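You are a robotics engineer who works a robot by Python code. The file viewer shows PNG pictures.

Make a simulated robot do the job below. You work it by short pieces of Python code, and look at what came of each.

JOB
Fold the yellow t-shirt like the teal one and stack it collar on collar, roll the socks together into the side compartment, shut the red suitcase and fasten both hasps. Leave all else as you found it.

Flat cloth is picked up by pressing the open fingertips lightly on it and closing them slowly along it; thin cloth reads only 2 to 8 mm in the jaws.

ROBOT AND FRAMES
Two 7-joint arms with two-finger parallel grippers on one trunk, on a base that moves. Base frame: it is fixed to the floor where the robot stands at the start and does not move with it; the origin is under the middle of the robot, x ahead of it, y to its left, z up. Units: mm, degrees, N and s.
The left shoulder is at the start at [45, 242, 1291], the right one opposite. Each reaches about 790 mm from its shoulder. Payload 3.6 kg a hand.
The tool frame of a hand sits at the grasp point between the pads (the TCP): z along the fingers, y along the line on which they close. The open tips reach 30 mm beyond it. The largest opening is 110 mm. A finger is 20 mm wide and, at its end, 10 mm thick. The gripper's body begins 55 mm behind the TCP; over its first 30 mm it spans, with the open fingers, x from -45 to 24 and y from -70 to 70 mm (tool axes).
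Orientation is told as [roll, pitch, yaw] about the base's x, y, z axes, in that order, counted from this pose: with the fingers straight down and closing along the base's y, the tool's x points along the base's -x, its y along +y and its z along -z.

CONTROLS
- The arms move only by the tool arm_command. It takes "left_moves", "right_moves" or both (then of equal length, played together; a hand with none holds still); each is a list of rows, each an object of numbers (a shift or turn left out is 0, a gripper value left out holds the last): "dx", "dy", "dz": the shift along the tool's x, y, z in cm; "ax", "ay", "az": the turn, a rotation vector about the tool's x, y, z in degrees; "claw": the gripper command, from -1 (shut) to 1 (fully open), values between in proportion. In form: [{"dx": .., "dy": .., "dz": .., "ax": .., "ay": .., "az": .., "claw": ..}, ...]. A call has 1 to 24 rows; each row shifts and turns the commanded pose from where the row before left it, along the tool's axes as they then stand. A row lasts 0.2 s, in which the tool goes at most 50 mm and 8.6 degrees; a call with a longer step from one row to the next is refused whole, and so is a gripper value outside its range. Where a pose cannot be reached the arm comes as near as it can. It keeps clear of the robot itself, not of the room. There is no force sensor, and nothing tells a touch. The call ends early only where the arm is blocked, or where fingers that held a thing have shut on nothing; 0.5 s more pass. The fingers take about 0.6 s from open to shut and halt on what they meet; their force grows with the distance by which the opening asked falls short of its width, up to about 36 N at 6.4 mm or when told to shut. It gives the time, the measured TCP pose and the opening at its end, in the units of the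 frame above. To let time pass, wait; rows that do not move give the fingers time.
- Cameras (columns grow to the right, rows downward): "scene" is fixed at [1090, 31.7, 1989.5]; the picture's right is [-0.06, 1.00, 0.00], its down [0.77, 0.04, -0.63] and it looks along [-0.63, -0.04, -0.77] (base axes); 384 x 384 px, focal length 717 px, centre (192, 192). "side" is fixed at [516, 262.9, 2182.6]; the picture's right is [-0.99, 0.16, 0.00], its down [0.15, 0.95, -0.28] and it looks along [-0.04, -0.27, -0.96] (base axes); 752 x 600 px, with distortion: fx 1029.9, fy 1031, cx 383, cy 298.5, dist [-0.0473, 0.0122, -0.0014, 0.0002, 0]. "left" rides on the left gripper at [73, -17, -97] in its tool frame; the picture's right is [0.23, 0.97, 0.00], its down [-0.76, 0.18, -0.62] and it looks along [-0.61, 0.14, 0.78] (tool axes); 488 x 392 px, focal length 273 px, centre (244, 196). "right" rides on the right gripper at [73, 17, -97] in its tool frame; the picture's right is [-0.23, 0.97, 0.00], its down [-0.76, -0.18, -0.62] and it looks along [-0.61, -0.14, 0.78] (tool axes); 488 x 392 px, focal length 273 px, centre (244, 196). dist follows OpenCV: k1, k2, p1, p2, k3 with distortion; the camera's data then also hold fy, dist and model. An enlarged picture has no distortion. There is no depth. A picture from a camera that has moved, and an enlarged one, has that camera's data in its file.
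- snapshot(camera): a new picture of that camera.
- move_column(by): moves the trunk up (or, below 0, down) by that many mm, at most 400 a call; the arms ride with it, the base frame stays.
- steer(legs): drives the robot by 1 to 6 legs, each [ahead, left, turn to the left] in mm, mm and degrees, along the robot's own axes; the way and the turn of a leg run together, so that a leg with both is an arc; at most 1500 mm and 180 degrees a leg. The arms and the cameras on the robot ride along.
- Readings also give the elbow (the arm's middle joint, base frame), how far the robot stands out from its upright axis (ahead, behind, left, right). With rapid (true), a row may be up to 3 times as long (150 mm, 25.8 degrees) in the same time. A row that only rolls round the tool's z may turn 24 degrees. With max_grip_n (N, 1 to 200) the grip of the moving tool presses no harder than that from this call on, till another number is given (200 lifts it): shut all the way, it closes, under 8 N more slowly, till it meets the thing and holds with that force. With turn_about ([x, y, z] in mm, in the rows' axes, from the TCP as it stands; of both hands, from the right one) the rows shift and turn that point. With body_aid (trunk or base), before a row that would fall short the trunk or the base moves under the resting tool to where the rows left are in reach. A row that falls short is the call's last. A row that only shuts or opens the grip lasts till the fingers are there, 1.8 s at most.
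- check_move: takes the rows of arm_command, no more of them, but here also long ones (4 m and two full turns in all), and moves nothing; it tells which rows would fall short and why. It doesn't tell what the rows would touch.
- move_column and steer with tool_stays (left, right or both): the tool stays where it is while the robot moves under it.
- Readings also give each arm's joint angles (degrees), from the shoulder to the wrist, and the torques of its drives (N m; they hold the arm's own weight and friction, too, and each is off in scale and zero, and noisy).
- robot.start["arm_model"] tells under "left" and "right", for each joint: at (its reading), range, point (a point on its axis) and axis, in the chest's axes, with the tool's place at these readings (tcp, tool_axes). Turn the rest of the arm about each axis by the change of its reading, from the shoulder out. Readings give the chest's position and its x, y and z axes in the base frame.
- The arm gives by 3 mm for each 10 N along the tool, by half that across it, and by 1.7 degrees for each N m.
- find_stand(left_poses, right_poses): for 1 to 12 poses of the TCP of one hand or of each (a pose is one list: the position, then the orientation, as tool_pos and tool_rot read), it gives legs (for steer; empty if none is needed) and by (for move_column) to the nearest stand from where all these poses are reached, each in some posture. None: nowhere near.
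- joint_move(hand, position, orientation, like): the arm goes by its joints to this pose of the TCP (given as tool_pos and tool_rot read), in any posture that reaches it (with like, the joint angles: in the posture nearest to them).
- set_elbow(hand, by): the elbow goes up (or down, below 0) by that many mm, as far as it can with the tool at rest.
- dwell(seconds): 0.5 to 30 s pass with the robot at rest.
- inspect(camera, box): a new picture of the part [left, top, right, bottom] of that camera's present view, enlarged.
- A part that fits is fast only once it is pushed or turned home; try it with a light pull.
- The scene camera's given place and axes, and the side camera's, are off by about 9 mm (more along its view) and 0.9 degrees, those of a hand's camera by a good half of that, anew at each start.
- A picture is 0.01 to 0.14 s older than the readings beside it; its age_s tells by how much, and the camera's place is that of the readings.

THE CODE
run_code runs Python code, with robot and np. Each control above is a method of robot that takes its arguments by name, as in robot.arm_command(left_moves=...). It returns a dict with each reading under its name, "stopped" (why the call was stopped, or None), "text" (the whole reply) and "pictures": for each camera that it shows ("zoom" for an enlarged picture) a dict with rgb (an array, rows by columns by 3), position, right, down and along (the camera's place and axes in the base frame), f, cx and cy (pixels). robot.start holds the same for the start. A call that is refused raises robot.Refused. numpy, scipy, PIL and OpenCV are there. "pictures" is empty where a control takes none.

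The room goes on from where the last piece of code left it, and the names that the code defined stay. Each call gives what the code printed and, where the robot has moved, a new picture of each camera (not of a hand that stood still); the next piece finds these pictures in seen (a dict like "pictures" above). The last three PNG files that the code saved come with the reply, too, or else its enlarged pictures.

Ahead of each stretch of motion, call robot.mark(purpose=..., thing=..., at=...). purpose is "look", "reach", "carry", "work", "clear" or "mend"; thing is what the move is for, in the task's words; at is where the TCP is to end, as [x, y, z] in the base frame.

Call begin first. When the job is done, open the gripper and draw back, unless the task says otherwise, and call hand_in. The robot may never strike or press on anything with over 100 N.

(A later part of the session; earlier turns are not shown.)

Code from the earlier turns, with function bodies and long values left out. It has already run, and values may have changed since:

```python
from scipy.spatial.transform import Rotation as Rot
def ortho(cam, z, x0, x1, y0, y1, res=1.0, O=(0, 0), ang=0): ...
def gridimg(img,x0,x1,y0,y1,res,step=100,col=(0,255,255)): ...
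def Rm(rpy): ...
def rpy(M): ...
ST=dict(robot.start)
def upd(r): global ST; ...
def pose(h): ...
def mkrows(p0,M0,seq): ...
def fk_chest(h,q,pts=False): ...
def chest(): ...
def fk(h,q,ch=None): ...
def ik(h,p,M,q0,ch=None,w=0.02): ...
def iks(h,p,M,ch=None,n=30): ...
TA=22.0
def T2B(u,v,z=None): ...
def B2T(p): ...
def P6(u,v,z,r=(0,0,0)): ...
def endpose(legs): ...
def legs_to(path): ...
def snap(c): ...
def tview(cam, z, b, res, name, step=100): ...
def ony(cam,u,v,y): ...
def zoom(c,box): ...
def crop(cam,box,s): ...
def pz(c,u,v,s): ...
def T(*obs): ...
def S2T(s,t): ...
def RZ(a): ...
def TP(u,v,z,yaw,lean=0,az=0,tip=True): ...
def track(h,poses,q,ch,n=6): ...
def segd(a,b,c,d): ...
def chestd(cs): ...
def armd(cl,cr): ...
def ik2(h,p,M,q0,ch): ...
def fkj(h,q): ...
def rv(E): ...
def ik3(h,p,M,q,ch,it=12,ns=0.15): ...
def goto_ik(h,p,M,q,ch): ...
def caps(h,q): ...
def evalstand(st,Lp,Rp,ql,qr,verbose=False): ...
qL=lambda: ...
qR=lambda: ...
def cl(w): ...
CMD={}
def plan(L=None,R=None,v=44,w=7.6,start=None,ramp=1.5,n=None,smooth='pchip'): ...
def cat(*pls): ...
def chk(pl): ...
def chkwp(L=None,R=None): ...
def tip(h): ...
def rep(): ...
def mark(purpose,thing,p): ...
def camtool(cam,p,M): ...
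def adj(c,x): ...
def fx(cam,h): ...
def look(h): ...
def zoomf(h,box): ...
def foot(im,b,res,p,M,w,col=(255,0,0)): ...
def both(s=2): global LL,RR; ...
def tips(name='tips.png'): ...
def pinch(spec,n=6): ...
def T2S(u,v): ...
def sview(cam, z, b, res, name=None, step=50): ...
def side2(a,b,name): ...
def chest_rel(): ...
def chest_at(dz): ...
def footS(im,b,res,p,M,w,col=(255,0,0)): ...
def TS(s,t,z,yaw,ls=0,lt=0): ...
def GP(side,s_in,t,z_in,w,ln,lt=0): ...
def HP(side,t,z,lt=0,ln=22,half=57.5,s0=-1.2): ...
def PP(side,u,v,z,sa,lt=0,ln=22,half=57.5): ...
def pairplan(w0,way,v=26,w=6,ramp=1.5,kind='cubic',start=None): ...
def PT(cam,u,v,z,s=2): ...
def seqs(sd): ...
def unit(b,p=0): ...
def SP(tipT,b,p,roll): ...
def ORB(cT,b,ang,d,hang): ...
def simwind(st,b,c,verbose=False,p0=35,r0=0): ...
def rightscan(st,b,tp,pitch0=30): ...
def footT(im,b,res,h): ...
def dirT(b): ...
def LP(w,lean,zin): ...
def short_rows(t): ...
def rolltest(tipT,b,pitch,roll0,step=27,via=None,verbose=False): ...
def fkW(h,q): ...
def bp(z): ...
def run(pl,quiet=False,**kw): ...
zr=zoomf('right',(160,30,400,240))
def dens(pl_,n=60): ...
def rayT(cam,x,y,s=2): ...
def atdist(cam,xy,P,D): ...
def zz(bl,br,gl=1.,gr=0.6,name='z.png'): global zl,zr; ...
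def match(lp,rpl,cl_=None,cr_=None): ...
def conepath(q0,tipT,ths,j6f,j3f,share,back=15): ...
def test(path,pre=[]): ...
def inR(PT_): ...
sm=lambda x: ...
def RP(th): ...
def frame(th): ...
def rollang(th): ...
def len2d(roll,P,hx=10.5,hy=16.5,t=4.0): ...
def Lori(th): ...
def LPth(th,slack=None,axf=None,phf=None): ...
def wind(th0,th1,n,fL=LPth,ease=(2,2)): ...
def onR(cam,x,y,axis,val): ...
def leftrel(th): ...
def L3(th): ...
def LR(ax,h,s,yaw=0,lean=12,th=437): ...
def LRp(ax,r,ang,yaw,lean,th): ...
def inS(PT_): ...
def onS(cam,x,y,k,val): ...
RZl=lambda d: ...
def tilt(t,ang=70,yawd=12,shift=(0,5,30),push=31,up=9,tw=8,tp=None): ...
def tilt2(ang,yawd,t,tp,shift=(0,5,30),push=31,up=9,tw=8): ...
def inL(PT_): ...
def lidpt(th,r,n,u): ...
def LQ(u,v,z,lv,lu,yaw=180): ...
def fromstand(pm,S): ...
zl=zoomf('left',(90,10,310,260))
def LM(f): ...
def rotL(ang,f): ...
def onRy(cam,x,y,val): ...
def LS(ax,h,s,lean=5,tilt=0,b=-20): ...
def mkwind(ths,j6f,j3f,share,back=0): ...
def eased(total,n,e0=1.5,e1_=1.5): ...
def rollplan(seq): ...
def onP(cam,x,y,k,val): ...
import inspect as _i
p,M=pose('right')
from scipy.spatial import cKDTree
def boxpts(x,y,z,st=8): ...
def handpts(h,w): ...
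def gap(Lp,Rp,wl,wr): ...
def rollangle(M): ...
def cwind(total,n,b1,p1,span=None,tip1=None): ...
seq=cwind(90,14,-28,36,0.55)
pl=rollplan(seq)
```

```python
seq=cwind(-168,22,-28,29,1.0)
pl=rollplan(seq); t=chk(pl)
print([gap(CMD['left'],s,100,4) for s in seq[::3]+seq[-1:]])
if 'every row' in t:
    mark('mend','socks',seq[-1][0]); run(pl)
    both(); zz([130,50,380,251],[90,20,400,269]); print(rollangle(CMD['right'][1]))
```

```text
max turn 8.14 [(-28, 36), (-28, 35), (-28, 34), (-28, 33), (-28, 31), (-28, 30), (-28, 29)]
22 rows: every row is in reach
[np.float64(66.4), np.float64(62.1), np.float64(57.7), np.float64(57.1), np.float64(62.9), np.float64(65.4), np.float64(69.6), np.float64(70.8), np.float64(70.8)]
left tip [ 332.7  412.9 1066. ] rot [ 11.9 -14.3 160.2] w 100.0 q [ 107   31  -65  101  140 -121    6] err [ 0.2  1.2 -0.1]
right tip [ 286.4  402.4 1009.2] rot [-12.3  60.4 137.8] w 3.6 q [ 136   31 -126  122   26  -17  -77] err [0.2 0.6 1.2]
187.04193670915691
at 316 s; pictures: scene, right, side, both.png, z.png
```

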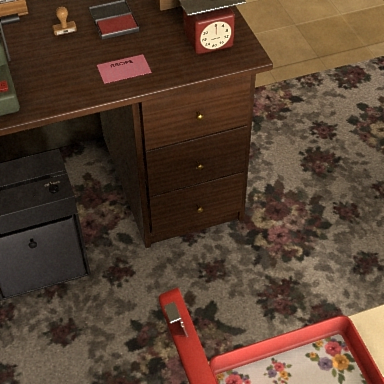

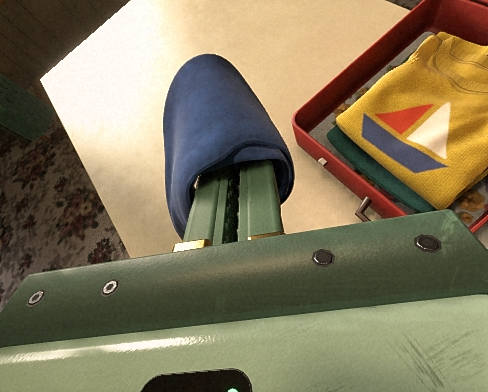

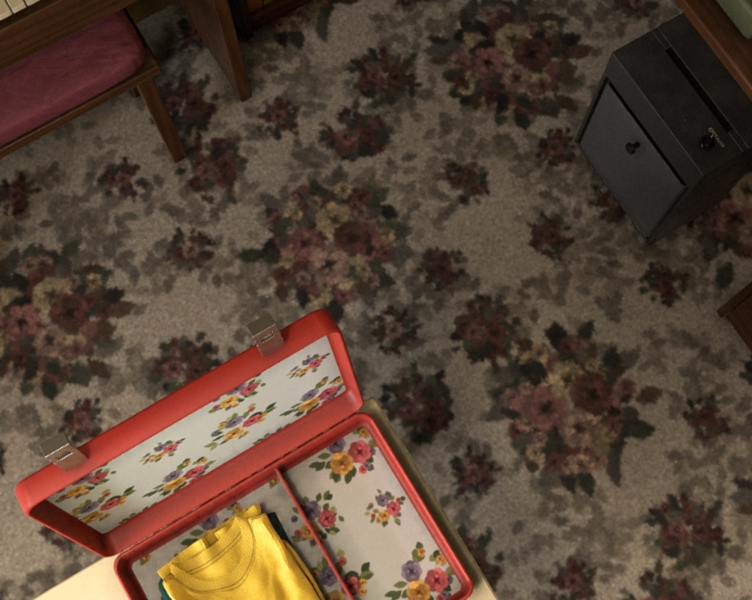

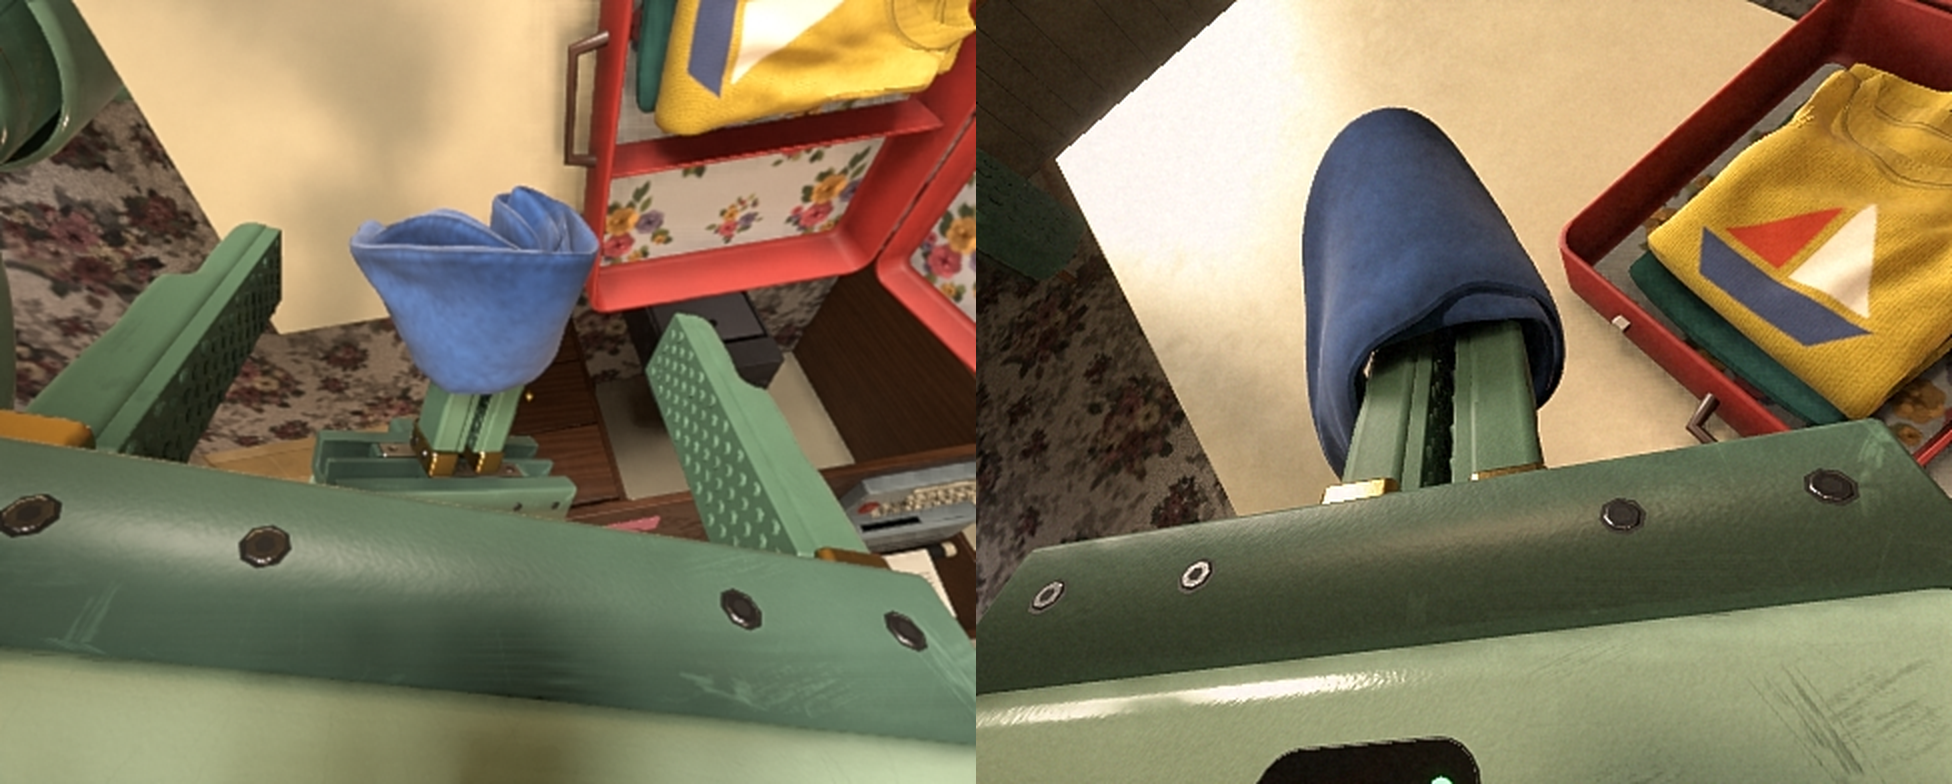

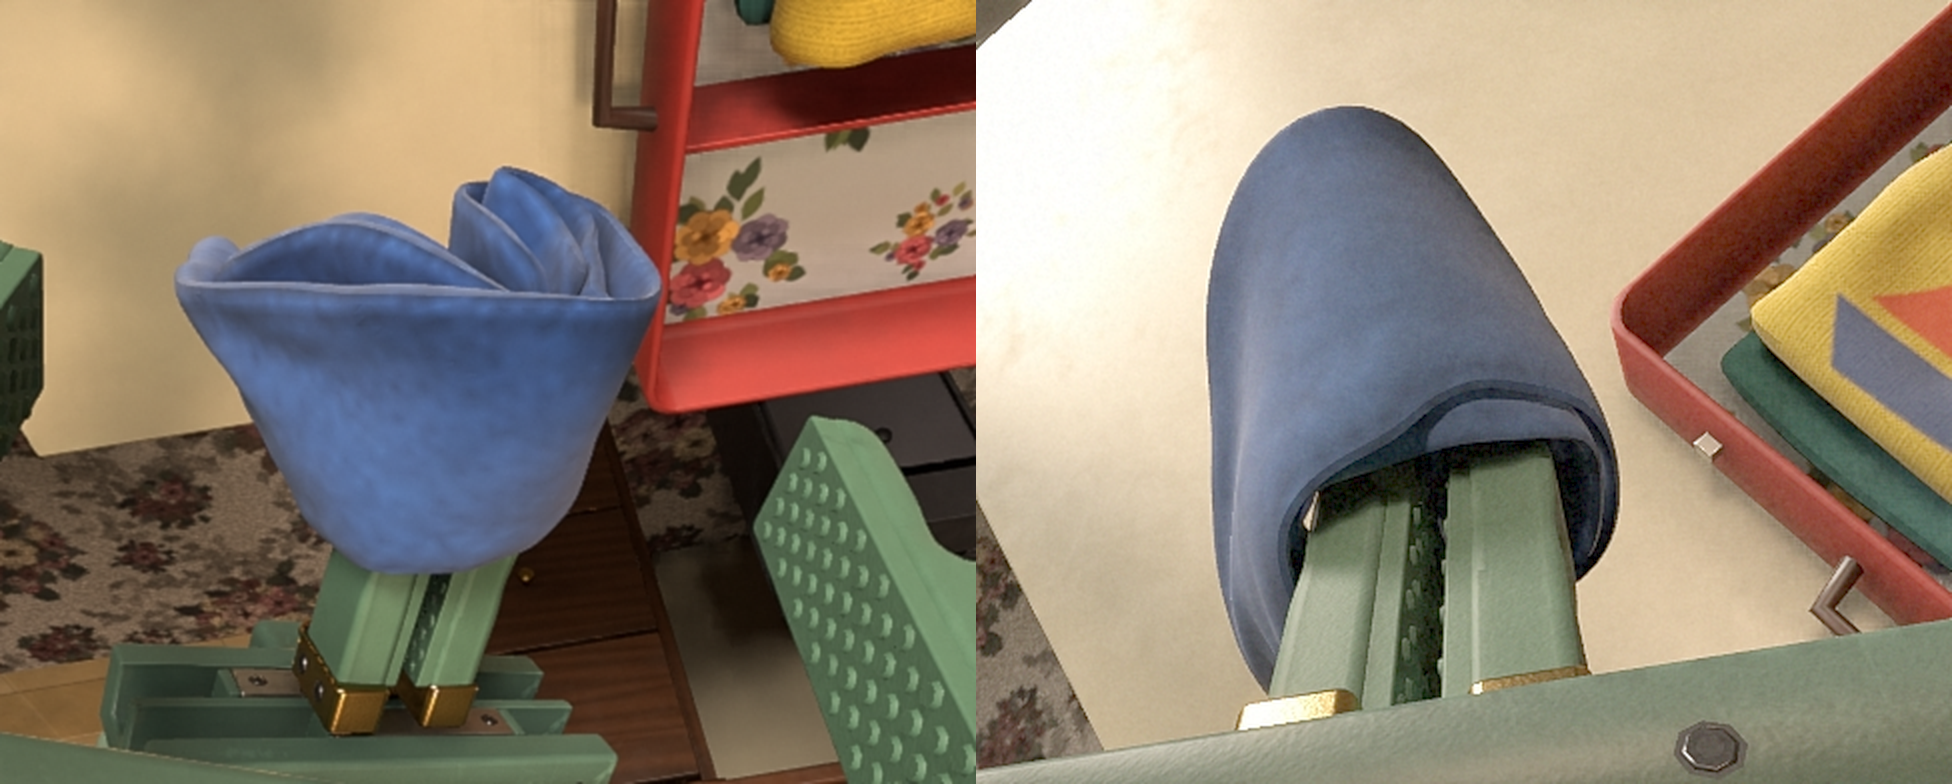

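```python
for x,y,ax,val in [(380,570,0,13),(440,572,0,13),(520,552,0,13),(330,550,0,10),(300,505,1,-19),(400,295,0,20),(400,295,0,30),(180,280,0,0),(180,280,0,15),(655,280,0,15),(500,170,0,-15),(350,215,0,0)]:
    print('L',x,y,onR(zl,x,y,ax,val))
for x,y,ax,val in [(1290,500,1,-19),(1280,550,1,-20),(1295,585,1,-20),(1265,680,1,-28),(1400,440,0,13),(1490,383,0,14),(1490,400,0,12)]:
    print('R',x,y,onR(zr,x-976,y,ax,val))
```

```text
L 380 570 [ 13.  -12.5 -44.2]
L 440 572 [ 13.    1.1 -43.6]
L 520 552 [ 13.   18.7 -37.5]
L 330 550 [ 10.  -22.8 -42.1]
L 300 505 [-17.9 -19.  -44.4]
L 400 295 [ 20.  -27.6  10.1]
L 400 295 [ 30.  -32.5  11.6]
L 180 280 [  0.  -58.6   1.3]
L 180 280 [ 15.  -62.7   4.1]
L 655 280 [15.  26.6 22.7]
L 500 170 [-15.    3.8  33.1]
L 350 215 [  0.  -31.4  18.7]
R 1290 500 [ 13.8 -19.  -35.9]
R 1280 550 [ 11.3 -20.  -43.2]
R 1295 585 [  5.6 -20.  -43.5]
R 1265 680 [ -6.4 -28.  -47.6]
R 1400 440 [ 13.   -4.9 -24.6]
R 1490 383 [ 14.    8.4 -15.2]
R 1490 400 [ 12.    7.9 -16.5]
at 316 s; pictures: none, as the robot has not moved
```

```python
fr=eased(1,17)
p0,M0=CMD['right']; b0,pp0=bp(M0[:,2]); r0=rollangle(M0); t0=B2T(p0+30*M0[:,2])
seq=[SP(t0,b0,pp0+(45-pp0)*sm(f/0.35),r0+103*(max(0,f-0.08)/0.92))+(None,) for f in fr]
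pl=rollplan(seq); t=chk(pl)
print([gap(CMD['left'],s,100,4) for s in seq[::3]+seq[-1:]])
if 'every row' in t:
    mark('work','socks',seq[-1][0]); run(pl)
    both(); zz([130,50,380,251],[90,20,400,269]); print(rollangle(CMD['right'][1]))
```

```text
max turn 8.35 [(-28, 31), (-28, 43), (-28, 45), (-28, 45), (-28, 45), (-28, 45)]
17 rows: every row is in reach
[np.float64(70.8), np.float64(57.3), np.float64(48.7), np.float64(48.3), np.float64(43.4), np.float64(38.0), np.float64(38.3)]
left tip [ 332.7  413.  1066. ] rot [ 11.9 -14.3 160.2] w 100.0 q [ 107   31  -65  101  140 -121    6] err [ 0.2  1.3 -0.1]
right tip [ 286.1  402.4 1008.9] rot [-43.3 -13.9  47.5] w 3.6 q [ 159    7 -147  115   59    8    5] err [-0.1  0.5  0.9]
290.0419367091569
at 320 s; pictures: scene, right, side, both.png, z.png
```

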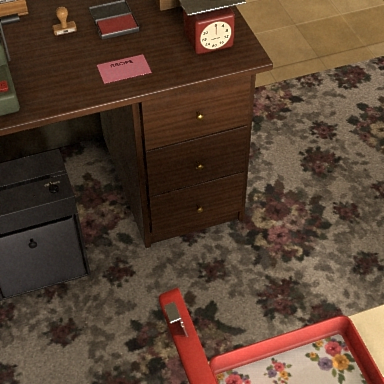

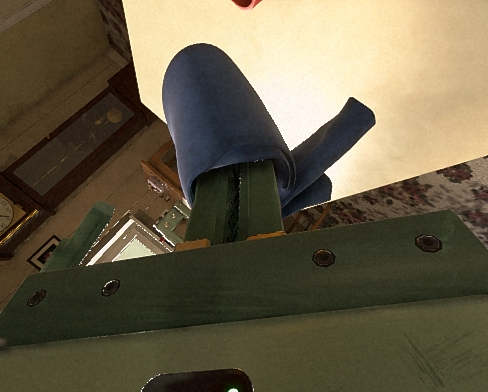

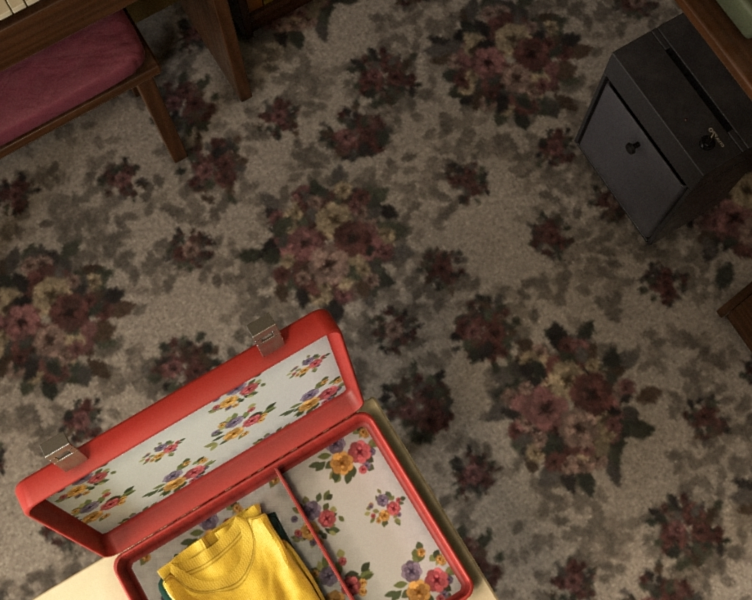

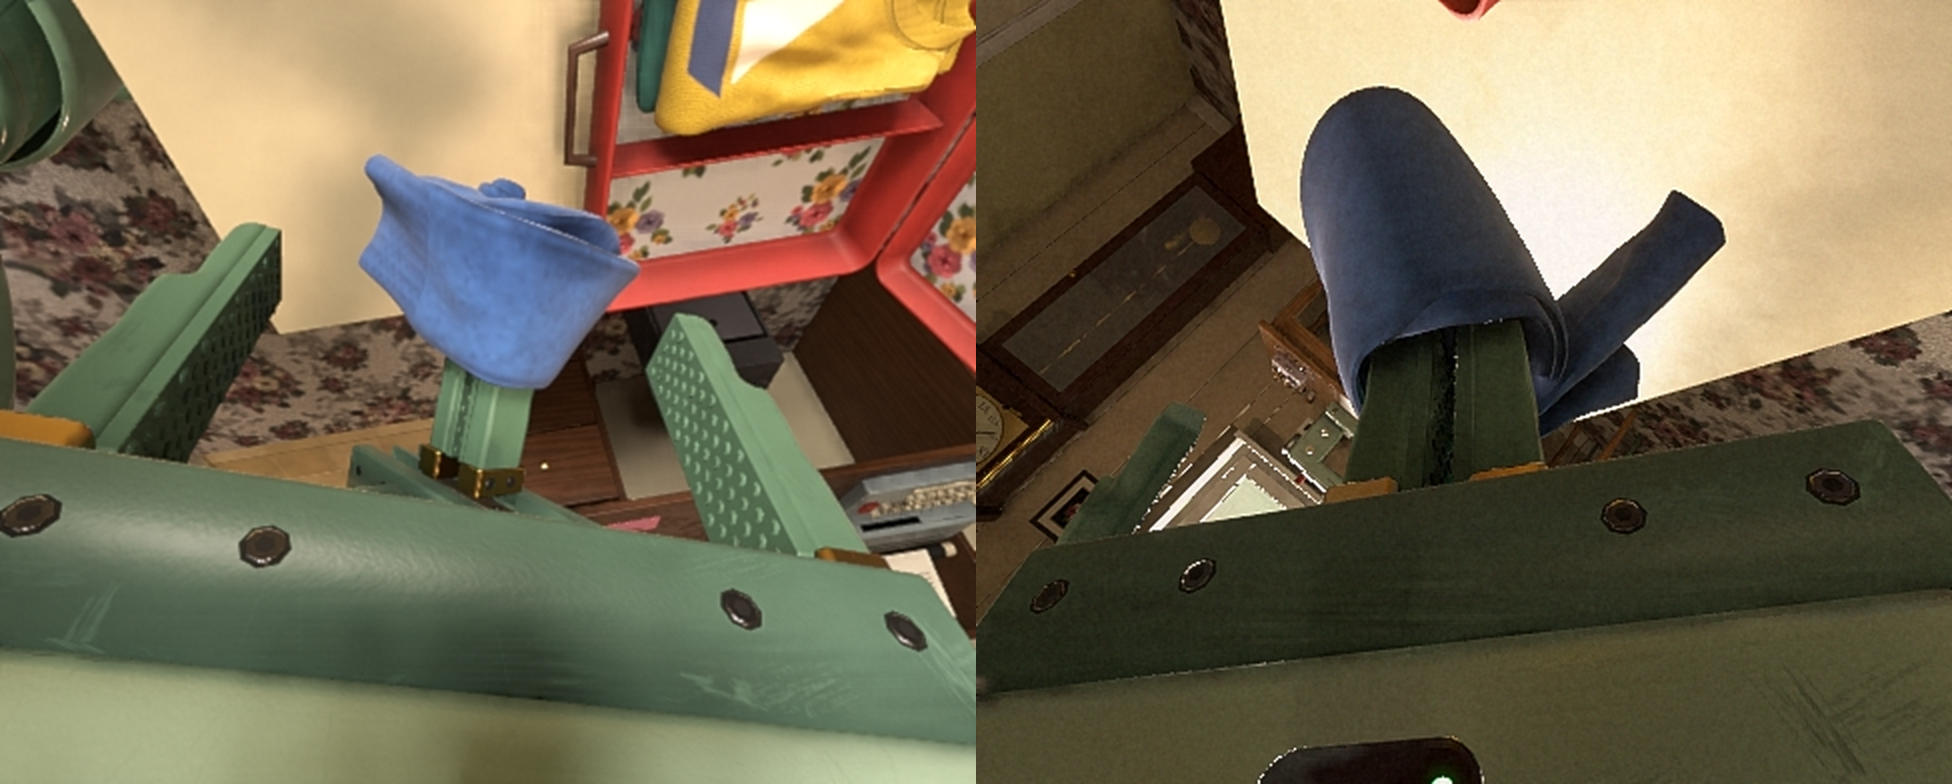

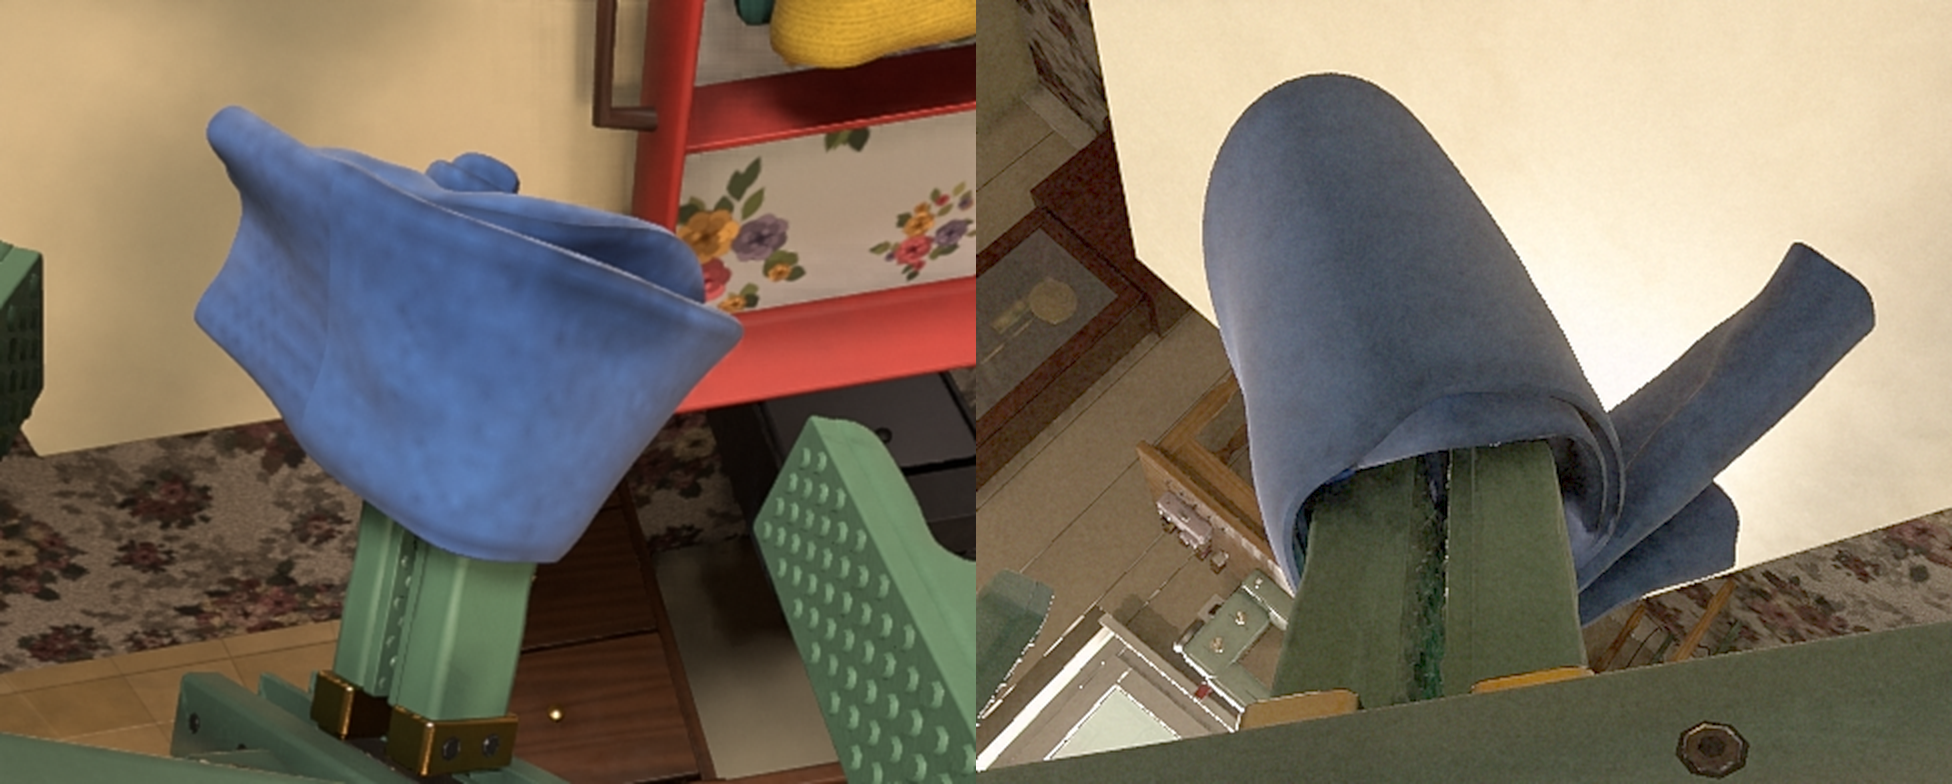

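```python
def ray(cam,x,y):
    c,u,v=pz(cam,x,y,2); d=np.array(c['along'])+np.array(c['right'])*(u-c['cx'])/c['f']+np.array(c['down'])*(v-c['cy'])/c['f']
    return np.array(c['position']),d/np.linalg.norm(d)
def tri(a,b):
    (o1,d1),(o2,d2)=a,b; t=np.linalg.lstsq(np.c_[d1,-d2],o2-o1,rcond=None)[0]; p1,p2=o1+t[0]*d1,o2+t[1]*d2
    return (p1+p2)/2,np.linalg.norm(p1-p2)
def inS(P):
    """spindle frame: ax beyond tips, s toward near side, h up (perpendicular to the axis)"""
    p,M=pose('right'); z=M[:,2]; b,_=bp(z); s=unit(b+90); h=np.cross(z,s); d=P-(p+30*z); return np.array([d@z,d@s,d@h]).round(0)
for nm,l,r_ in [('cuff in',(200,320),(1735,565)),('cuff in b',(200,320),(1715,483)),('cuff out',(225,115),(1715,483)),('cuff out b',(225,115),(1735,565)),('far rim',(740,325),(1215,180)),('far rim b',(740,325),(1205,240)),('far rim c',(740,325),(1330,73))]:
    P,e=tri(ray(zl,*l),ray(zr,r_[0]-976,r_[1])); print(nm,inS(P),round(e,1))
def onS(cam,x,y,k,val):
    o,d=ray(cam,x,y); a,b=inS(o).astype(float),None
    p,M=pose('right'); z=M[:,2]; bb,_=bp(z); s=unit(bb+90); h=np.cross(z,s); B=np.array([z,s,h]); o=B@(o-(p+30*z)); d=B@d
    return (o+d*(val-o[k])/d[k]).round(0)
print('left cam',inS(np.array(zl['position'])),'right cam',inS(np.array(zr['position'])))
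for l in [(225,115),(200,320),(330,160),(310,440),(420,545),(555,560),(520,245),(740,325),(480,155),(620,218)]:
    print('L',l,[onS(zl,*l,2,h_).tolist() for h_ in (35,20,0,-20)])
for r_ in [(1797,243),(1872,310),(1715,483),(1735,565),(1330,73),(1610,410),(1590,600)]:
    print('R',r_,[onS(zr,r_[0]-976,r_[1],1,s_).tolist() for s_ in (-30,0,15,30,45)])
```

```text
cuff in [ -5.  49. -28.] 2.5
cuff in b [  0.  42. -33.] 11.9
cuff out [ 33.  54. -29.] 10.8
cuff out b [ 26.  61. -23.] 27.2
far rim [ 16. -51.  14.] 2.3
far rim b [ 14. -45.  22.] 2.6
far rim c [ 19. -58.  -6.] 15.2
left cam [-20.  86. 198.] right cam [-128.  -62.  -41.]
L (225, 115) [[21.0, 60.0, 35.0], [25.0, 57.0, 20.0], [30.0, 54.0, 0.0], [35.0, 51.0, -20.0]]
L (200, 320) [[-8.0, 59.0, 35.0], [-7.0, 56.0, 20.0], [-6.0, 53.0, 0.0], [-4.0, 49.0, -20.0]]
L (330, 160) [[19.0, 43.0, 35.0], [23.0, 39.0, 20.0], [27.0, 34.0, 0.0], [32.0, 29.0, -20.0]]
L (310, 440) [[-23.0, 39.0, 35.0], [-23.0, 35.0, 20.0], [-24.0, 29.0, 0.0], [-24.0, 23.0, -20.0]]
L (420, 545) [[-37.0, 17.0, 35.0], [-38.0, 11.0, 20.0], [-40.0, 3.0, 0.0], [-42.0, -6.0, -20.0]]
L (555, 560) [[-36.0, -9.0, 35.0], [-38.0, -17.0, 20.0], [-39.0, -29.0, 0.0], [-41.0, -40.0, -20.0]]
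L (520, 245) [[15.0, 9.0, 35.0], [18.0, 2.0, 20.0], [22.0, -7.0, 0.0], [26.0, -16.0, -20.0]]
L (740, 325) [[11.0, -37.0, 35.0], [14.0, -48.0, 20.0], [18.0, -63.0, -0.0], [22.0, -78.0, -20.0]]
L (480, 155) [[26.0, 19.0, 35.0], [31.0, 13.0, 20.0], [36.0, 5.0, 0.0], [42.0, -3.0, -20.0]]
L (620, 218) [[23.0, -8.0, 35.0], [27.0, -17.0, 20.0], [33.0, -28.0, 0.0], [38.0, -40.0, -20.0]]
R (1797, 243) [[-64.0, -30.0, -50.0], [-3.0, 0.0, -58.0], [27.0, 15.0, -63.0], [58.0, 30.0, -67.0], [88.0, 45.0, -71.0]]
R (1872, 310) [[-77.0, -30.0, -50.0], [-29.0, 0.0, -60.0], [-5.0, 15.0, -64.0], [20.0, 30.0, -69.0], [44.0, 45.0, -73.0]]
R (1715, 483) [[-86.0, -30.0, -38.0], [-47.0, 0.0, -35.0], [-27.0, 15.0, -34.0], [-7.0, 30.0, -33.0], [13.0, 45.0, -31.0]]
R (1735, 565) [[-93.0, -30.0, -37.0], [-60.0, 0.0, -34.0], [-44.0, 15.0, -32.0], [-27.0, 30.0, -31.0], [-11.0, 45.0, -29.0]]
R (1330, 73) [[363.0, -30.0, 61.0], [829.0, 0.0, 157.0], [1063.0, 15.0, 205.0], [1296.0, 30.0, 253.0], [1529.0, 45.0, 301.0]]
R (1610, 410) [[-73.0, -30.0, -33.0], [-21.0, 0.0, -26.0], [6.0, 15.0, -22.0], [32.0, 30.0, -18.0], [58.0, 45.0, -15.0]]
R (1590, 600) [[-91.0, -30.0, -29.0], [-56.0, -0.0, -18.0], [-39.0, 15.0, -13.0], [-21.0, 30.0, -7.0], [-4.0, 45.0, -1.0]]
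at 320 s; pictures: none, as the robot has not moved
```

```python
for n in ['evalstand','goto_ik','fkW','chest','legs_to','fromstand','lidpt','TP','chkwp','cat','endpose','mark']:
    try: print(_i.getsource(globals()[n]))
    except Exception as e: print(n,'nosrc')
for k in ST:
    if 'elbow' in k: print(k,B2T(np.array(ST[k])))
    elif 'stand' in k or 'robot' in k or 'chest' in k or 'trunk' in k: print(k,ST[k])
```

```text
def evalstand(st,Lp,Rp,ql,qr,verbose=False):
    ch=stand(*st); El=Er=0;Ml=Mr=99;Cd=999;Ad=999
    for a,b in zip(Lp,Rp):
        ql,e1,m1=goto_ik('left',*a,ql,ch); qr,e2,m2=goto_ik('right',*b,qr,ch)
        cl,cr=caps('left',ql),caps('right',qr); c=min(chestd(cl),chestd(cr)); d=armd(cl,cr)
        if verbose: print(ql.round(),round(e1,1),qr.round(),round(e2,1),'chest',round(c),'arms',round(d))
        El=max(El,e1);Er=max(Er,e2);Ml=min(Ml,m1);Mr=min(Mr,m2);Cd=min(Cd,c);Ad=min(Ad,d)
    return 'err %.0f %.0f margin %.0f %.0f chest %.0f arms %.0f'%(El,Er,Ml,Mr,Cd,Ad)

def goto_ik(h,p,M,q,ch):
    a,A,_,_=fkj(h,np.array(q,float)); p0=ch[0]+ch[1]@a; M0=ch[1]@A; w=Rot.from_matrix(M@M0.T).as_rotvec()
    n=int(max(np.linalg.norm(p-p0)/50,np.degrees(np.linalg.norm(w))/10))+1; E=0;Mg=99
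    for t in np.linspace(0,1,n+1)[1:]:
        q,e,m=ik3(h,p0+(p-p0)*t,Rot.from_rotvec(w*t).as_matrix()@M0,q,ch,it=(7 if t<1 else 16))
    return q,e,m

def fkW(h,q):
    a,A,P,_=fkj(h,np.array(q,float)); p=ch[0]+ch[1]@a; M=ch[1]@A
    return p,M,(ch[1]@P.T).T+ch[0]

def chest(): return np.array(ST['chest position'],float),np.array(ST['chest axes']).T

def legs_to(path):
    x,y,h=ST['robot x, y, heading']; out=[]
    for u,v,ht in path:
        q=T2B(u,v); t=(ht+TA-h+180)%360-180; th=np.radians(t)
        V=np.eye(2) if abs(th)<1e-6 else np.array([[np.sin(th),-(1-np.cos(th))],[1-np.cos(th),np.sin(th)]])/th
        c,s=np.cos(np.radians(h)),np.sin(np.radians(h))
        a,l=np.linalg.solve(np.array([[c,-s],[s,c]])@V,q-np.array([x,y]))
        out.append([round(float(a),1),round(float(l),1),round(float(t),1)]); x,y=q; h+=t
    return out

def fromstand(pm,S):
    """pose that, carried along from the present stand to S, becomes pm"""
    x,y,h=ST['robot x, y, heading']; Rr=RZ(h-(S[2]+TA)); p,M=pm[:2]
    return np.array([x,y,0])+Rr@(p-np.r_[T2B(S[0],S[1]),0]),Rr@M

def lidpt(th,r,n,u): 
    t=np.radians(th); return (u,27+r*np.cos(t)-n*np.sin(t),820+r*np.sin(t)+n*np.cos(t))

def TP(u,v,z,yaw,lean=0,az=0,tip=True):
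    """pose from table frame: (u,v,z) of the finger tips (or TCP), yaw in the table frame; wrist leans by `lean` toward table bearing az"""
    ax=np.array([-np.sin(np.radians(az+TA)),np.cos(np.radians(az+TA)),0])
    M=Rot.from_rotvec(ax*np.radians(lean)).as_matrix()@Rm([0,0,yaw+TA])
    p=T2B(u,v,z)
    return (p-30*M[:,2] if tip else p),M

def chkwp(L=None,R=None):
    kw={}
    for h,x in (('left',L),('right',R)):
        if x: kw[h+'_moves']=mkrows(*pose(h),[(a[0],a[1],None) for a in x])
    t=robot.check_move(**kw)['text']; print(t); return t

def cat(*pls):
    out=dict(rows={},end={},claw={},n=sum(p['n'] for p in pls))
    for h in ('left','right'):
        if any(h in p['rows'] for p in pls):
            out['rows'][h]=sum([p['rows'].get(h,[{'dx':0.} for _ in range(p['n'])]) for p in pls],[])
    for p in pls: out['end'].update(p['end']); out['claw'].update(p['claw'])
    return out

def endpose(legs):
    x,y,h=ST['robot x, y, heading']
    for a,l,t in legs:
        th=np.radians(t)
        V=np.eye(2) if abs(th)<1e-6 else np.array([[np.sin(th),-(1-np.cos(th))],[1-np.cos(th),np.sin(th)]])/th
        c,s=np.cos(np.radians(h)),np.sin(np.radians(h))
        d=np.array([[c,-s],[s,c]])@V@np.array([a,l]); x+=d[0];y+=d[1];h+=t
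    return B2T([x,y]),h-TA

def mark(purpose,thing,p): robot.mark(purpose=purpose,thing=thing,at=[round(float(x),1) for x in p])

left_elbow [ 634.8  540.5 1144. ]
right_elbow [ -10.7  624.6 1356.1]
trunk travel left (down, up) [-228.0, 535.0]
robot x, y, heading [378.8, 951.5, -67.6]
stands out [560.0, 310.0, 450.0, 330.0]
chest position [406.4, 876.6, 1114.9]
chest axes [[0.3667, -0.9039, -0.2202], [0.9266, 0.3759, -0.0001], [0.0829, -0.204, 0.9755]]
at 320 s; pictures: none, as the robot has not moved
```

```python
def tostand(pm,S):
    x,y,h=ST['robot x, y, heading']; Rr=RZ((S[2]+TA)-h); p,M=pm[:2]
    return np.r_[T2B(S[0],S[1]),0]+Rr@(p-np.array([x,y,0])),Rr@M
def LH(Rp,ax,h,s,lean=0,skew=0):
    """left tips at ax beyond the spindle's tips, h above the axis, s toward near; lean toward near side; skew toward the free end"""
    p,M=Rp[:2]; z=M[:,2]; b,_=bp(z); sv=unit(b+90); hv=np.cross(z,sv)
    N=np.array([z,np.cross(-hv,z),-hv]).T
    N=Rot.from_rotvec(sv*np.radians(skew)).as_matrix()@Rot.from_rotvec(-z*np.radians(lean)).as_matrix()@N
    t=p+30*z+ax*z+s*sv+h*hv
    return t-30*N[:,2],N
def tipof(pm): return B2T(pm[0]+30*pm[1][:,2]).round(0)
def back(pm,d): return pm[0]-d*pm[1][:,2],pm[1]
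Rnow=pose('right'); Lnow=pose('left')
for S in [(-337,493,-35),(-345,430,-28),(-345,360,-22),(-320,300,-14)]:
    Rp=tostand(Rnow,S); Lp=tostand(Lnow,S)
    print(S,'spindle',tipof(Rp),np.round(bp(Rp[1][:,2])))
    Ls=[LH(Rp,16,45,0),LH(Rp,14,-28,0),LH(Rp,14,-28,0),LQ(105,200,900,0,10,265),LQ(105,200,780,0,20,270)]
    Rs=[Rp,Rp,back(Rp,60),back(Rp,90),back(Rp,90)]
    print(evalstand(S+(-180,),Ls,Rs,qL(),qR(),True))
```

```text
(-337, 493, -35) spindle [ 100.  219. 1009.] [26. 45.]
[  91.   24.  -53.   72.  158. -127.  -19.] 0.0 [ 158.    9. -146.  115.   48.    7.   15.] 0.0 chest 168 arms 25
[  82.   20.  -49.   80.  146. -120.  -18.] 0.0 [ 158.   10. -146.  115.   44.    7.   20.] 0.0 chest 169 arms -12
[  81.   19.  -48.   80.  145. -121.  -17.] 0.0 [ 166.   18. -146.  120.    5.   12.   55.] 0.0 chest 170 arms 48
[ 100.   10.  -85.   88.  120. -122.   59.] 0.0 [ 169.   24. -145.  122.  -13.   17.   68.] 0.0 chest 170 arms -30
[  87.    7.  -93.   87.   95. -115.   65.] 0.0 [ 168.   25. -144.  122.  -23.   17.   77.] 0.0 chest 170 arms 26
err 0 0 margin 6 1 chest 168 arms -30
(-345, 430, -28) spindle [ 122.  211. 1009.] [33. 45.]
[  91.   24.  -53.   72.  158. -127.  -19.] 0.0 [ 158.    9. -146.  115.   48.    7.   15.] 0.0 chest 168 arms 25
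[  82.   20.  -49.   80.  146. -120.  -18.] 0.0 [ 158.   10. -146.  115.   44.    7.   20.] 0.0 chest 169 arms -12
[  81.   19.  -48.   80.  145. -121.  -17.] 0.0 [ 166.   18. -146.  120.    5.   12.   55.] 0.0 chest 170 arms 48
[ 100.   11.  -85.   94.  120. -122.   57.] 0.0 [ 169.   24. -145.  122.  -13.   17.   68.] 0.0 chest 170 arms -39
[  86.    8.  -93.   94.   94. -115.   64.] 0.0 [ 168.   25. -144.  122.  -23.   17.   77.] 0.0 chest 170 arms 34
err 0 0 margin 6 1 chest 168 arms -39
(-345, 360, -22) spindle [ 143.  192. 1009.] [39. 45.]
[  91.   24.  -53.   72.  158. -127.  -19.] 0.0 [ 158.    9. -146.  115.   48.    7.   15.] 0.0 chest 168 arms 25
[  82.   20.  -49.   80.  146. -120.  -18.] 0.0 [ 158.   10. -146.  115.   44.    7.   20.] 0.0 chest 169 arms -12
[  81.   19.  -48.   80.  145. -121.  -17.] 0.0 [ 166.   18. -146.  120.    5.   12.   55.] 0.0 chest 170 arms 48
[ 100.   15.  -85.  103.  120. -122.   57.] 0.0 [ 169.   24. -145.  122.  -13.   17.   68.] 0.0 chest 164 arms -13
[  85.   12.  -94.  104.   92. -117.   64.] 0.0 [ 168.   25. -144.  122.  -23.   17.   77.] 0.0 chest 159 arms 54
err 0 0 margin 6 1 chest 159 arms -13
(-320, 300, -14) spindle [ 186.  201. 1009.] [47. 45.]
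[  91.   24.  -53.   72.  158. -127.  -19.] 0.0 [ 158.    9. -146.  115.   48.    7.   15.] 0.0 chest 168 arms 25
[  82.   20.  -49.   80.  146. -120.  -18.] 0.0 [ 158.   10. -146.  115.   44.    7.   20.] 0.0 chest 169 arms -12
[  81.   19.  -48.   80.  145. -121.  -17.] 0.0 [ 166.   18. -146.  120.    5.   12.   55.] 0.0 chest 170 arms 48
[ 100.   13.  -86.  111.  121. -121.   57.] 0.0 [ 169.   24. -145.  122.  -13.   17.   68.] 0.0 chest 122 arms 14
[  85.   11.  -96.  111.   92. -118.   65.] 0.0 [ 168.   25. -144.  122.  -23.   17.   77.] 0.0 chest 116 arms 84
err 0 0 margin 6 1 chest 116 arms -12
at 320 s; pictures: none, as the robot has not moved
```

```python
for S in [(-320,300,-14),(-310,280,-17),(-300,300,-20),(-300,250,-15),(-305,195,-12)]:
    Rp=tostand(Rnow,S)
    print(S,'spindle',tipof(Rp),np.round(bp(Rp[1][:,2])))
    Ls=[LQ(105,200,780,0,20,270),LQ(120,200,950,0,20,230),LQ(*lidpt(105,330,20,200),10,20),LQ(*lidpt(105,255,20,200),10,20),LQ(*lidpt(75,255,20,200),25,20),LQ(*lidpt(45,255,20,200),42,20),LQ(*lidpt(3,255,20,200),60,20),LQ(338,335,860,30,20),LQ(338,312,800,55,20),LQ(97,335,860,30,10),LQ(97,312,800,55,10)]
    Rs=[back(Rp,120)]+[TP(-60,-130,1050,45)]*6+[TP(338,15,815,90,20,180)]*2+[TP(97,15,815,90,0,180)]*2
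    print(evalstand(S+(-180,),Ls,Rs,qL(),[60,30,-60,110,147,-123,38],True))
```

```text
(-320, 300, -14) spindle [ 186.  201. 1009.] [47. 45.]
[  87.   11.  -98.  111.   92. -115.   64.] 0.0 [  77.   20.  -26.  123.  125. -134.   -4.] 0.0 chest 116 arms 94
[ 108.   12.  -85.  113.  123. -127.   28.] 0.0 [ 170.   77. -129.  126.  164. -131.   36.] 1.3 chest 96 arms 246
[130. -23. -88.  35. 122. -97. -67.] 78.5 [ 170.   77. -129.  126.  164. -131.   36.] 1.3 chest 94 arms 163
[127. -23. -98.  40. 125. -91. -69.] 52.4 [ 170.   77. -129.  126.  164. -131.   36.] 1.3 chest 93 arms 155
[130.   6. -97.  86. 117. -78. -57.] 0.0 [ 170.   77. -129.  126.  164. -131.   36.] 1.3 chest 189 arms 220
[120.  39. -98. 121.  88. -58. -50.] 0.0 [ 170.   77. -129.  126.  164. -131.   36.] 1.3 chest 166 arms 346
[ 80.  62. -96. 124.  33. -21. -53.] 0.0 [ 170.   77. -129.  126.  164. -131.   36.] 1.3 chest 204 arms 487
[ 117.   46. -122.   97.   99.  -37.  -99.] 0.0 [  99.   16. -101.   57.  103.  -71.  -39.] 0.0 chest 240 arms 247
[  82.   51.  -94.   88.  121.  -18. -144.] 0.0 [  99.   16. -101.   57.  103.  -71.  -39.] 0.0 chest 240 arms 269
[ 114.   61. -118.  144.   75.  -56.  -56.] 0.0 [ 109.   40. -112.  111.  113.  -85.   -9.] 0.0 chest 149 arms 249
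[  80.   68. -109.  133.   28.  -18.  -56.] 0.0 [ 109.   40. -112.  111.  113.  -85.   -9.] 0.0 chest 186 arms 270
err 79 1 margin 0 0 chest 93 arms 94
(-310, 280, -17) spindle [ 190.  155. 1009.] [44. 45.]
[  88.   17. -100.  119.   92. -117.   70.] 0.0 [  77.   20.  -26.  123.  125. -134.   -4.] 0.0 chest 102 arms 116
[ 109.   19.  -86.  121.  126. -127.   33.] 0.0 [ 157.   73. -115.  128.  164. -128.   38.] 0.0 chest 82 arms 247
[ 130.  -23.  -86.   34.  124. -104.  -67.] 44.2 [ 157.   73. -115.  128.  164. -128.   38.] 0.0 chest 94 arms 142
[ 126.  -23.  -94.   39.  126. -100.  -66.] 14.6 [ 157.   73. -115.  128.  164. -128.   38.] 0.0 chest 93 arms 125
[128.  15. -93.  95. 115. -84. -50.] 0.0 [ 157.   73. -115.  128.  164. -128.   38.] 0.0 chest 180 arms 221
[115.  48. -91. 128.  89. -65. -48.] 0.0 [ 157.   73. -115.  128.  164. -128.   38.] 0.0 chest 159 arms 347
[ 74.  71. -91. 129.  31. -19. -54.] 0.0 [ 157.   73. -115.  128.  164. -128.   38.] 0.0 chest 180 arms 487
[ 114.   57. -117.  104.   95.  -42.  -97.] 0.0 [ 96.  10. -96.  56.  99. -75. -37.] 0.0 chest 226 arms 247
[  79.   60.  -92.   94.  122.  -17. -146.] 0.0 [ 96.  10. -96.  56.  99. -75. -37.] 0.0 chest 226 arms 269
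[ 114.   71. -118.  144.   83.  -55.  -69.] 18.6 [ 104.   35. -105.  110.  113.  -91.   -5.] 0.0 chest 171 arms 246
[  77.   77. -109.  137.   22.  -15.  -56.] 0.0 [ 104.   35. -105.  110.  113.  -91.   -5.] 0.0 chest 184 arms 270
err 44 0 margin 0 0 chest 82 arms 116
(-300, 300, -20) spindle [ 193.  149. 1009.] [41. 45.]
[  89.   16. -101.  119.   94. -117.   75.] 0.0 [  77.   20.  -26.  123.  125. -134.   -4.] 0.0 chest 98 arms 118
[ 110.   18.  -87.  122.  127. -127.   37.] 0.0 [ 148.   72. -106.  125.  164. -131.   37.] 0.0 chest 77 arms 247
[ 132.  -23.  -92.   33.  129. -101.  -67.] 39.4 [ 148.   72. -106.  125.  164. -131.   37.] 0.0 chest 95 arms 137
[ 125.  -23.  -92.   38.  124. -103.  -63.] 11.3 [ 148.   72. -106.  125.  164. -131.   37.] 0.0 chest 93 arms 123
[127.  15. -91.  97. 114. -88. -45.] 0.0 [ 148.   72. -106.  125.  164. -131.   37.] 0.0 chest 187 arms 221
[113.  48. -89. 131.  87. -70. -42.] 0.0 [ 148.   72. -106.  125.  164. -131.   37.] 0.0 chest 147 arms 347
[ 70.  73. -88. 133.  22. -24. -43.] 0.0 [ 148.   72. -106.  125.  164. -131.   37.] 0.0 chest 192 arms 487
[ 109.   62. -110.  108.   89.  -47.  -90.] 0.0 [ 93.   9. -90.  54.  96. -78. -40.] 0.0 chest 222 arms 247
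[  83.   63.  -99.   99.  111.  -11. -137.] 0.0 [ 93.   9. -90.  54.  96. -78. -40.] 0.0 chest 222 arms 269
[ 111.   71. -116.  144.   84.  -57.  -66.] 31.4 [ 100.   35. -100.  109.  113.  -96.   -6.] 0.0 chest 169 arms 243
[  72.   78. -106.  140.    9.  -20.  -42.] 0.0 [ 100.   35. -100.  109.  113.  -96.   -6.] 0.0 chest 168 arms 270
err 39 0 margin 0 0 chest 77 arms 118
(-300, 250, -15) spindle [ 204.  142. 1009.] [46. 45.]
[  87.   20. -101.  124.   92. -118.   71.] 0.0 [  77.   20.  -26.  123.  125. -134.   -4.] 0.0 chest 87 arms 134
[ 109.   21.  -86.  126.  126. -127.   34.] 0.0 [ 170.   72. -126.  134.  164. -121.   40.] 3.0 chest 66 arms 246
[ 132.  -23.  -88.   37.  130. -106.  -66.] 25.9 [ 170.   72. -126.  134.  164. -121.   40.] 3.0 chest 95 arms 130
[ 126.  -21.  -92.   48.  126. -103.  -62.] 0.0 [ 170.   72. -126.  134.  164. -121.   40.] 3.0 chest 101 arms 113
[127.  17. -90. 101. 114. -87. -48.] 0.0 [ 170.   72. -126.  134.  164. -121.   40.] 3.0 chest 150 arms 220
[111.  51. -86. 131.  91. -67. -51.] 0.0 [ 170.   72. -126.  134.  164. -121.   40.] 3.0 chest 150 arms 346
[ 71.  74. -89. 130.  40. -16. -67.] 0.0 [ 170.   72. -126.  134.  164. -121.   40.] 3.0 chest 150 arms 486
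[ 106.   61. -107.  105.   96.  -47. -101.] 0.0 [  99.   13. -102.   64.   99.  -73.  -29.] 0.0 chest 232 arms 247
[  74.   62.  -86.   95.  124.  -21. -149.] 0.0 [  99.   13. -102.   64.   99.  -73.  -29.] 0.0 chest 232 arms 269
[ 108.   77. -112.  144.   89.  -56.  -79.] 22.7 [ 109.   33. -111.  115.  112.  -85.    1.] 0.0 chest 181 arms 249
[  78.   81. -111.  137.   35.  -11.  -74.] 0.0 [ 109.   33. -111.  115.  112.  -85.    1.] 0.0 chest 188 arms 270
err 26 3 margin 0 0 chest 66 arms 113
(-305, 195, -12) spindle [ 204.  114. 1009.] [49. 45.]
[  83.   27.  -98.  130.   88. -119.   66.] 0.0 [  77.   20.  -26.  123.  125. -134.   -4.] 0.0 chest 88 arms 157
[ 108.   28.  -84.  132.  126. -127.   29.] 0.0 [ 170.   67. -123.  139.  164. -113.   46.] 4.6 chest 68 arms 245
[ 126.  -23.  -71.   41.  122. -122.  -60.] 0.0 [ 170.   67. -123.  139.  164. -113.   46.] 4.6 chest 95 arms 116
[ 118.  -13.  -79.   63.  118. -114.  -53.] 0.0 [ 170.   67. -123.  139.  164. -113.   46.] 4.6 chest 105 arms 113
[ 112.   21.  -73.  106.  114. -105.  -45.] 0.0 [ 170.   67. -123.  139.  164. -113.   46.] 4.6 chest 105 arms 219
[ 87.  53. -58. 131.  98. -82. -61.] 0.0 [ 170.   67. -123.  139.  164. -113.   46.] 4.6 chest 105 arms 345
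[  45.   76.  -58.  126.   91.  -19. -120.] 0.0 [ 170.   67. -123.  139.  164. -113.   46.] 4.6 chest 105 arms 485
[  70.   60.  -60.  100.   98.  -69. -109.] 0.0 [ 100.   11. -102.   66.   98.  -74.  -21.] 0.0 chest 225 arms 247
[  49.   56.  -49.   89.  118.  -44. -146.] 0.0 [ 100.   11. -102.   66.   98.  -74.  -21.] 0.0 chest 225 arms 269
[ 63.  86. -66. 144.  95. -61. -92.] 9.6 [ 108.   28. -110.  115.  112.  -85.    9.] 0.0 chest 179 arms 251
[  47.   86.  -76.  132.  111.  -14. -151.] 0.0 [ 108.   28. -110.  115.  112.  -85.    9.] 0.0 chest 179 arms 270
err 10 5 margin 0 0 chest 68 arms 113
at 320 s; pictures: none, as the robot has not moved
```

```python
Rp=CMD['right']
pl=plan(L=[LH(Rp,18,45,0)+(108,),LH(Rp,14,-28,0)+(108,)],start=CMD); chk(pl)
print([gap(x,Rp,w,4) for x,w in ((LH(Rp,18,45,0),108),(LH(Rp,14,-28,0),108),(LH(Rp,14,-28,0),10))])
S1=(-340,480,-33)
print(tipof(tostand(Rnow,S1)),tipof(tostand(Lnow,S1)))
legs=legs_to([(-150,925,-62),(-335,660,-42),S1]); print(legs,endpose(legs))
# sweep: base centre against table corner and leg, hands against lid
def sweep(legs,n=6):
    x,y,h=ST['robot x, y, heading']; out=[]
    for a,l,t in legs:
        for k in range(n):
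            th=np.radians(t/n); V=np.eye(2) if abs(th)<1e-6 else np.array([[np.sin(th),-(1-np.cos(th))],[1-np.cos(th),np.sin(th)]])/th
            c,s=np.cos(np.radians(h)),np.sin(np.radians(h)); d=np.array([[c,-s],[s,c]])@V@np.array([a,l])/n; x+=d[0];y+=d[1];h+=t/n
            out.append(tuple(B2T([x,y])[:2])+(h-TA,))
    return out
for S in sweep(legs,4): print(np.round(S),'leg',round(np.hypot(S[0]-35,S[1]-585)),'tips',tipof(tostand(Rnow,S)))
```

```text
8 rows: every row is in reach
[np.float64(55.5), np.float64(37.6), np.float64(4.0)]
[ 106.  222. 1009.] [ 123.  266. 1066.]
[[-108.1, -395.6, 27.6], [95.4, -310.5, 20.0], [105.7, -146.0, 9.0]] (array([-340. ,  480.1]), -32.99999999999999)
[156. 938. -83.] leg 373 tips [ 247.  430. 1009.]
[ 54. 946. -76.] leg 361 tips [ 205.  453. 1009.]
[-49. 942. -69.] leg 366 tips [ 161.  470. 1009.]
[-150.  925.  -62.] leg 387 tips [ 115.  483. 1009.]
[-205.  865.  -57.] leg 369 tips [  98.  447. 1009.]
[-254.  801.  -52.] leg 361 tips [  84.  411. 1009.]
[-298.  732.  -47.] leg 364 tips [  73.  373. 1009.]
[-335.  660.  -42.] leg 378 tips [  65.  335. 1009.]
[-339.  615.  -40.] leg 375 tips [  74.  306. 1009.]
[-341.  570.  -38.] leg 376 tips [  84.  278. 1009.]
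[-341.  525.  -35.] leg 381 tips [  95.  249. 1009.]
[-340.  480.  -33.] leg 389 tips [ 106.  222. 1009.]
at 320 s; pictures: scene, side
```

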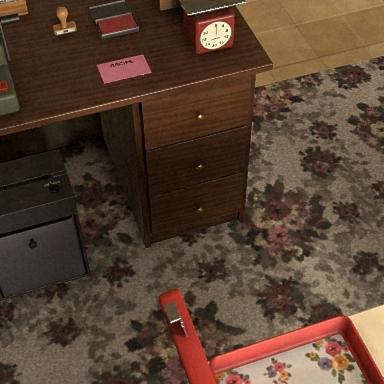

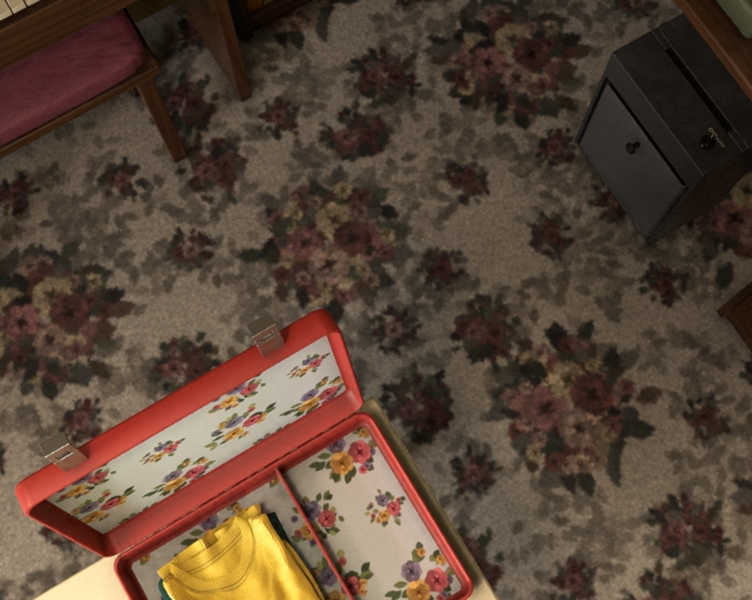

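```python
mark('carry','socks',tostand(Rnow,S1)[0])
r=upd(robot.steer(legs=legs)); print(r['stopped']); print(r['text'][:400]); CMD.clear()
x,y,h=ST['robot x, y, heading']; print(B2T([x,y]),h-TA); rep()
both(); zz([130,50,380,251],[90,20,400,269])
```

```text
None
clock: 326.8
left_tool_pos: [495.0, 307.8, 1094.6]
left_tool_rot: [11.8, -13.9, -121.0]
left_gripper_width: 100.0
left_joint angles: [107.2, 31.0, -64.9, 101.2, 140.1, -121.1, 5.9]
left_joint torques: [11.37, -0.33, 7.83, -1.99, 0.05, 0.12, 0.06]
left_elbow: [429.9, 619.0, 1144.9]
right_tool_pos: [484.5, 234.4, 1029.8]
right_tool_rot: [-43.3, -14.0, 126.3]
right_gripper_width: 3.6
right_joint angl
[-346.9  475. ] -33.3
left tip [ 120.8  267.9 1066.1] rot [  11.8  -13.9 -143. ] w 100.0 q [ 107   31  -65  101  140 -121    6] err None
right tip [ 104.1  223.1 1008.6] rot [-43.3 -14.  104.3] w 3.6 q [ 159    7 -147  115   59    8    5] err None
at 328 s; pictures: scene, right, left, side, both.png, z.png
```

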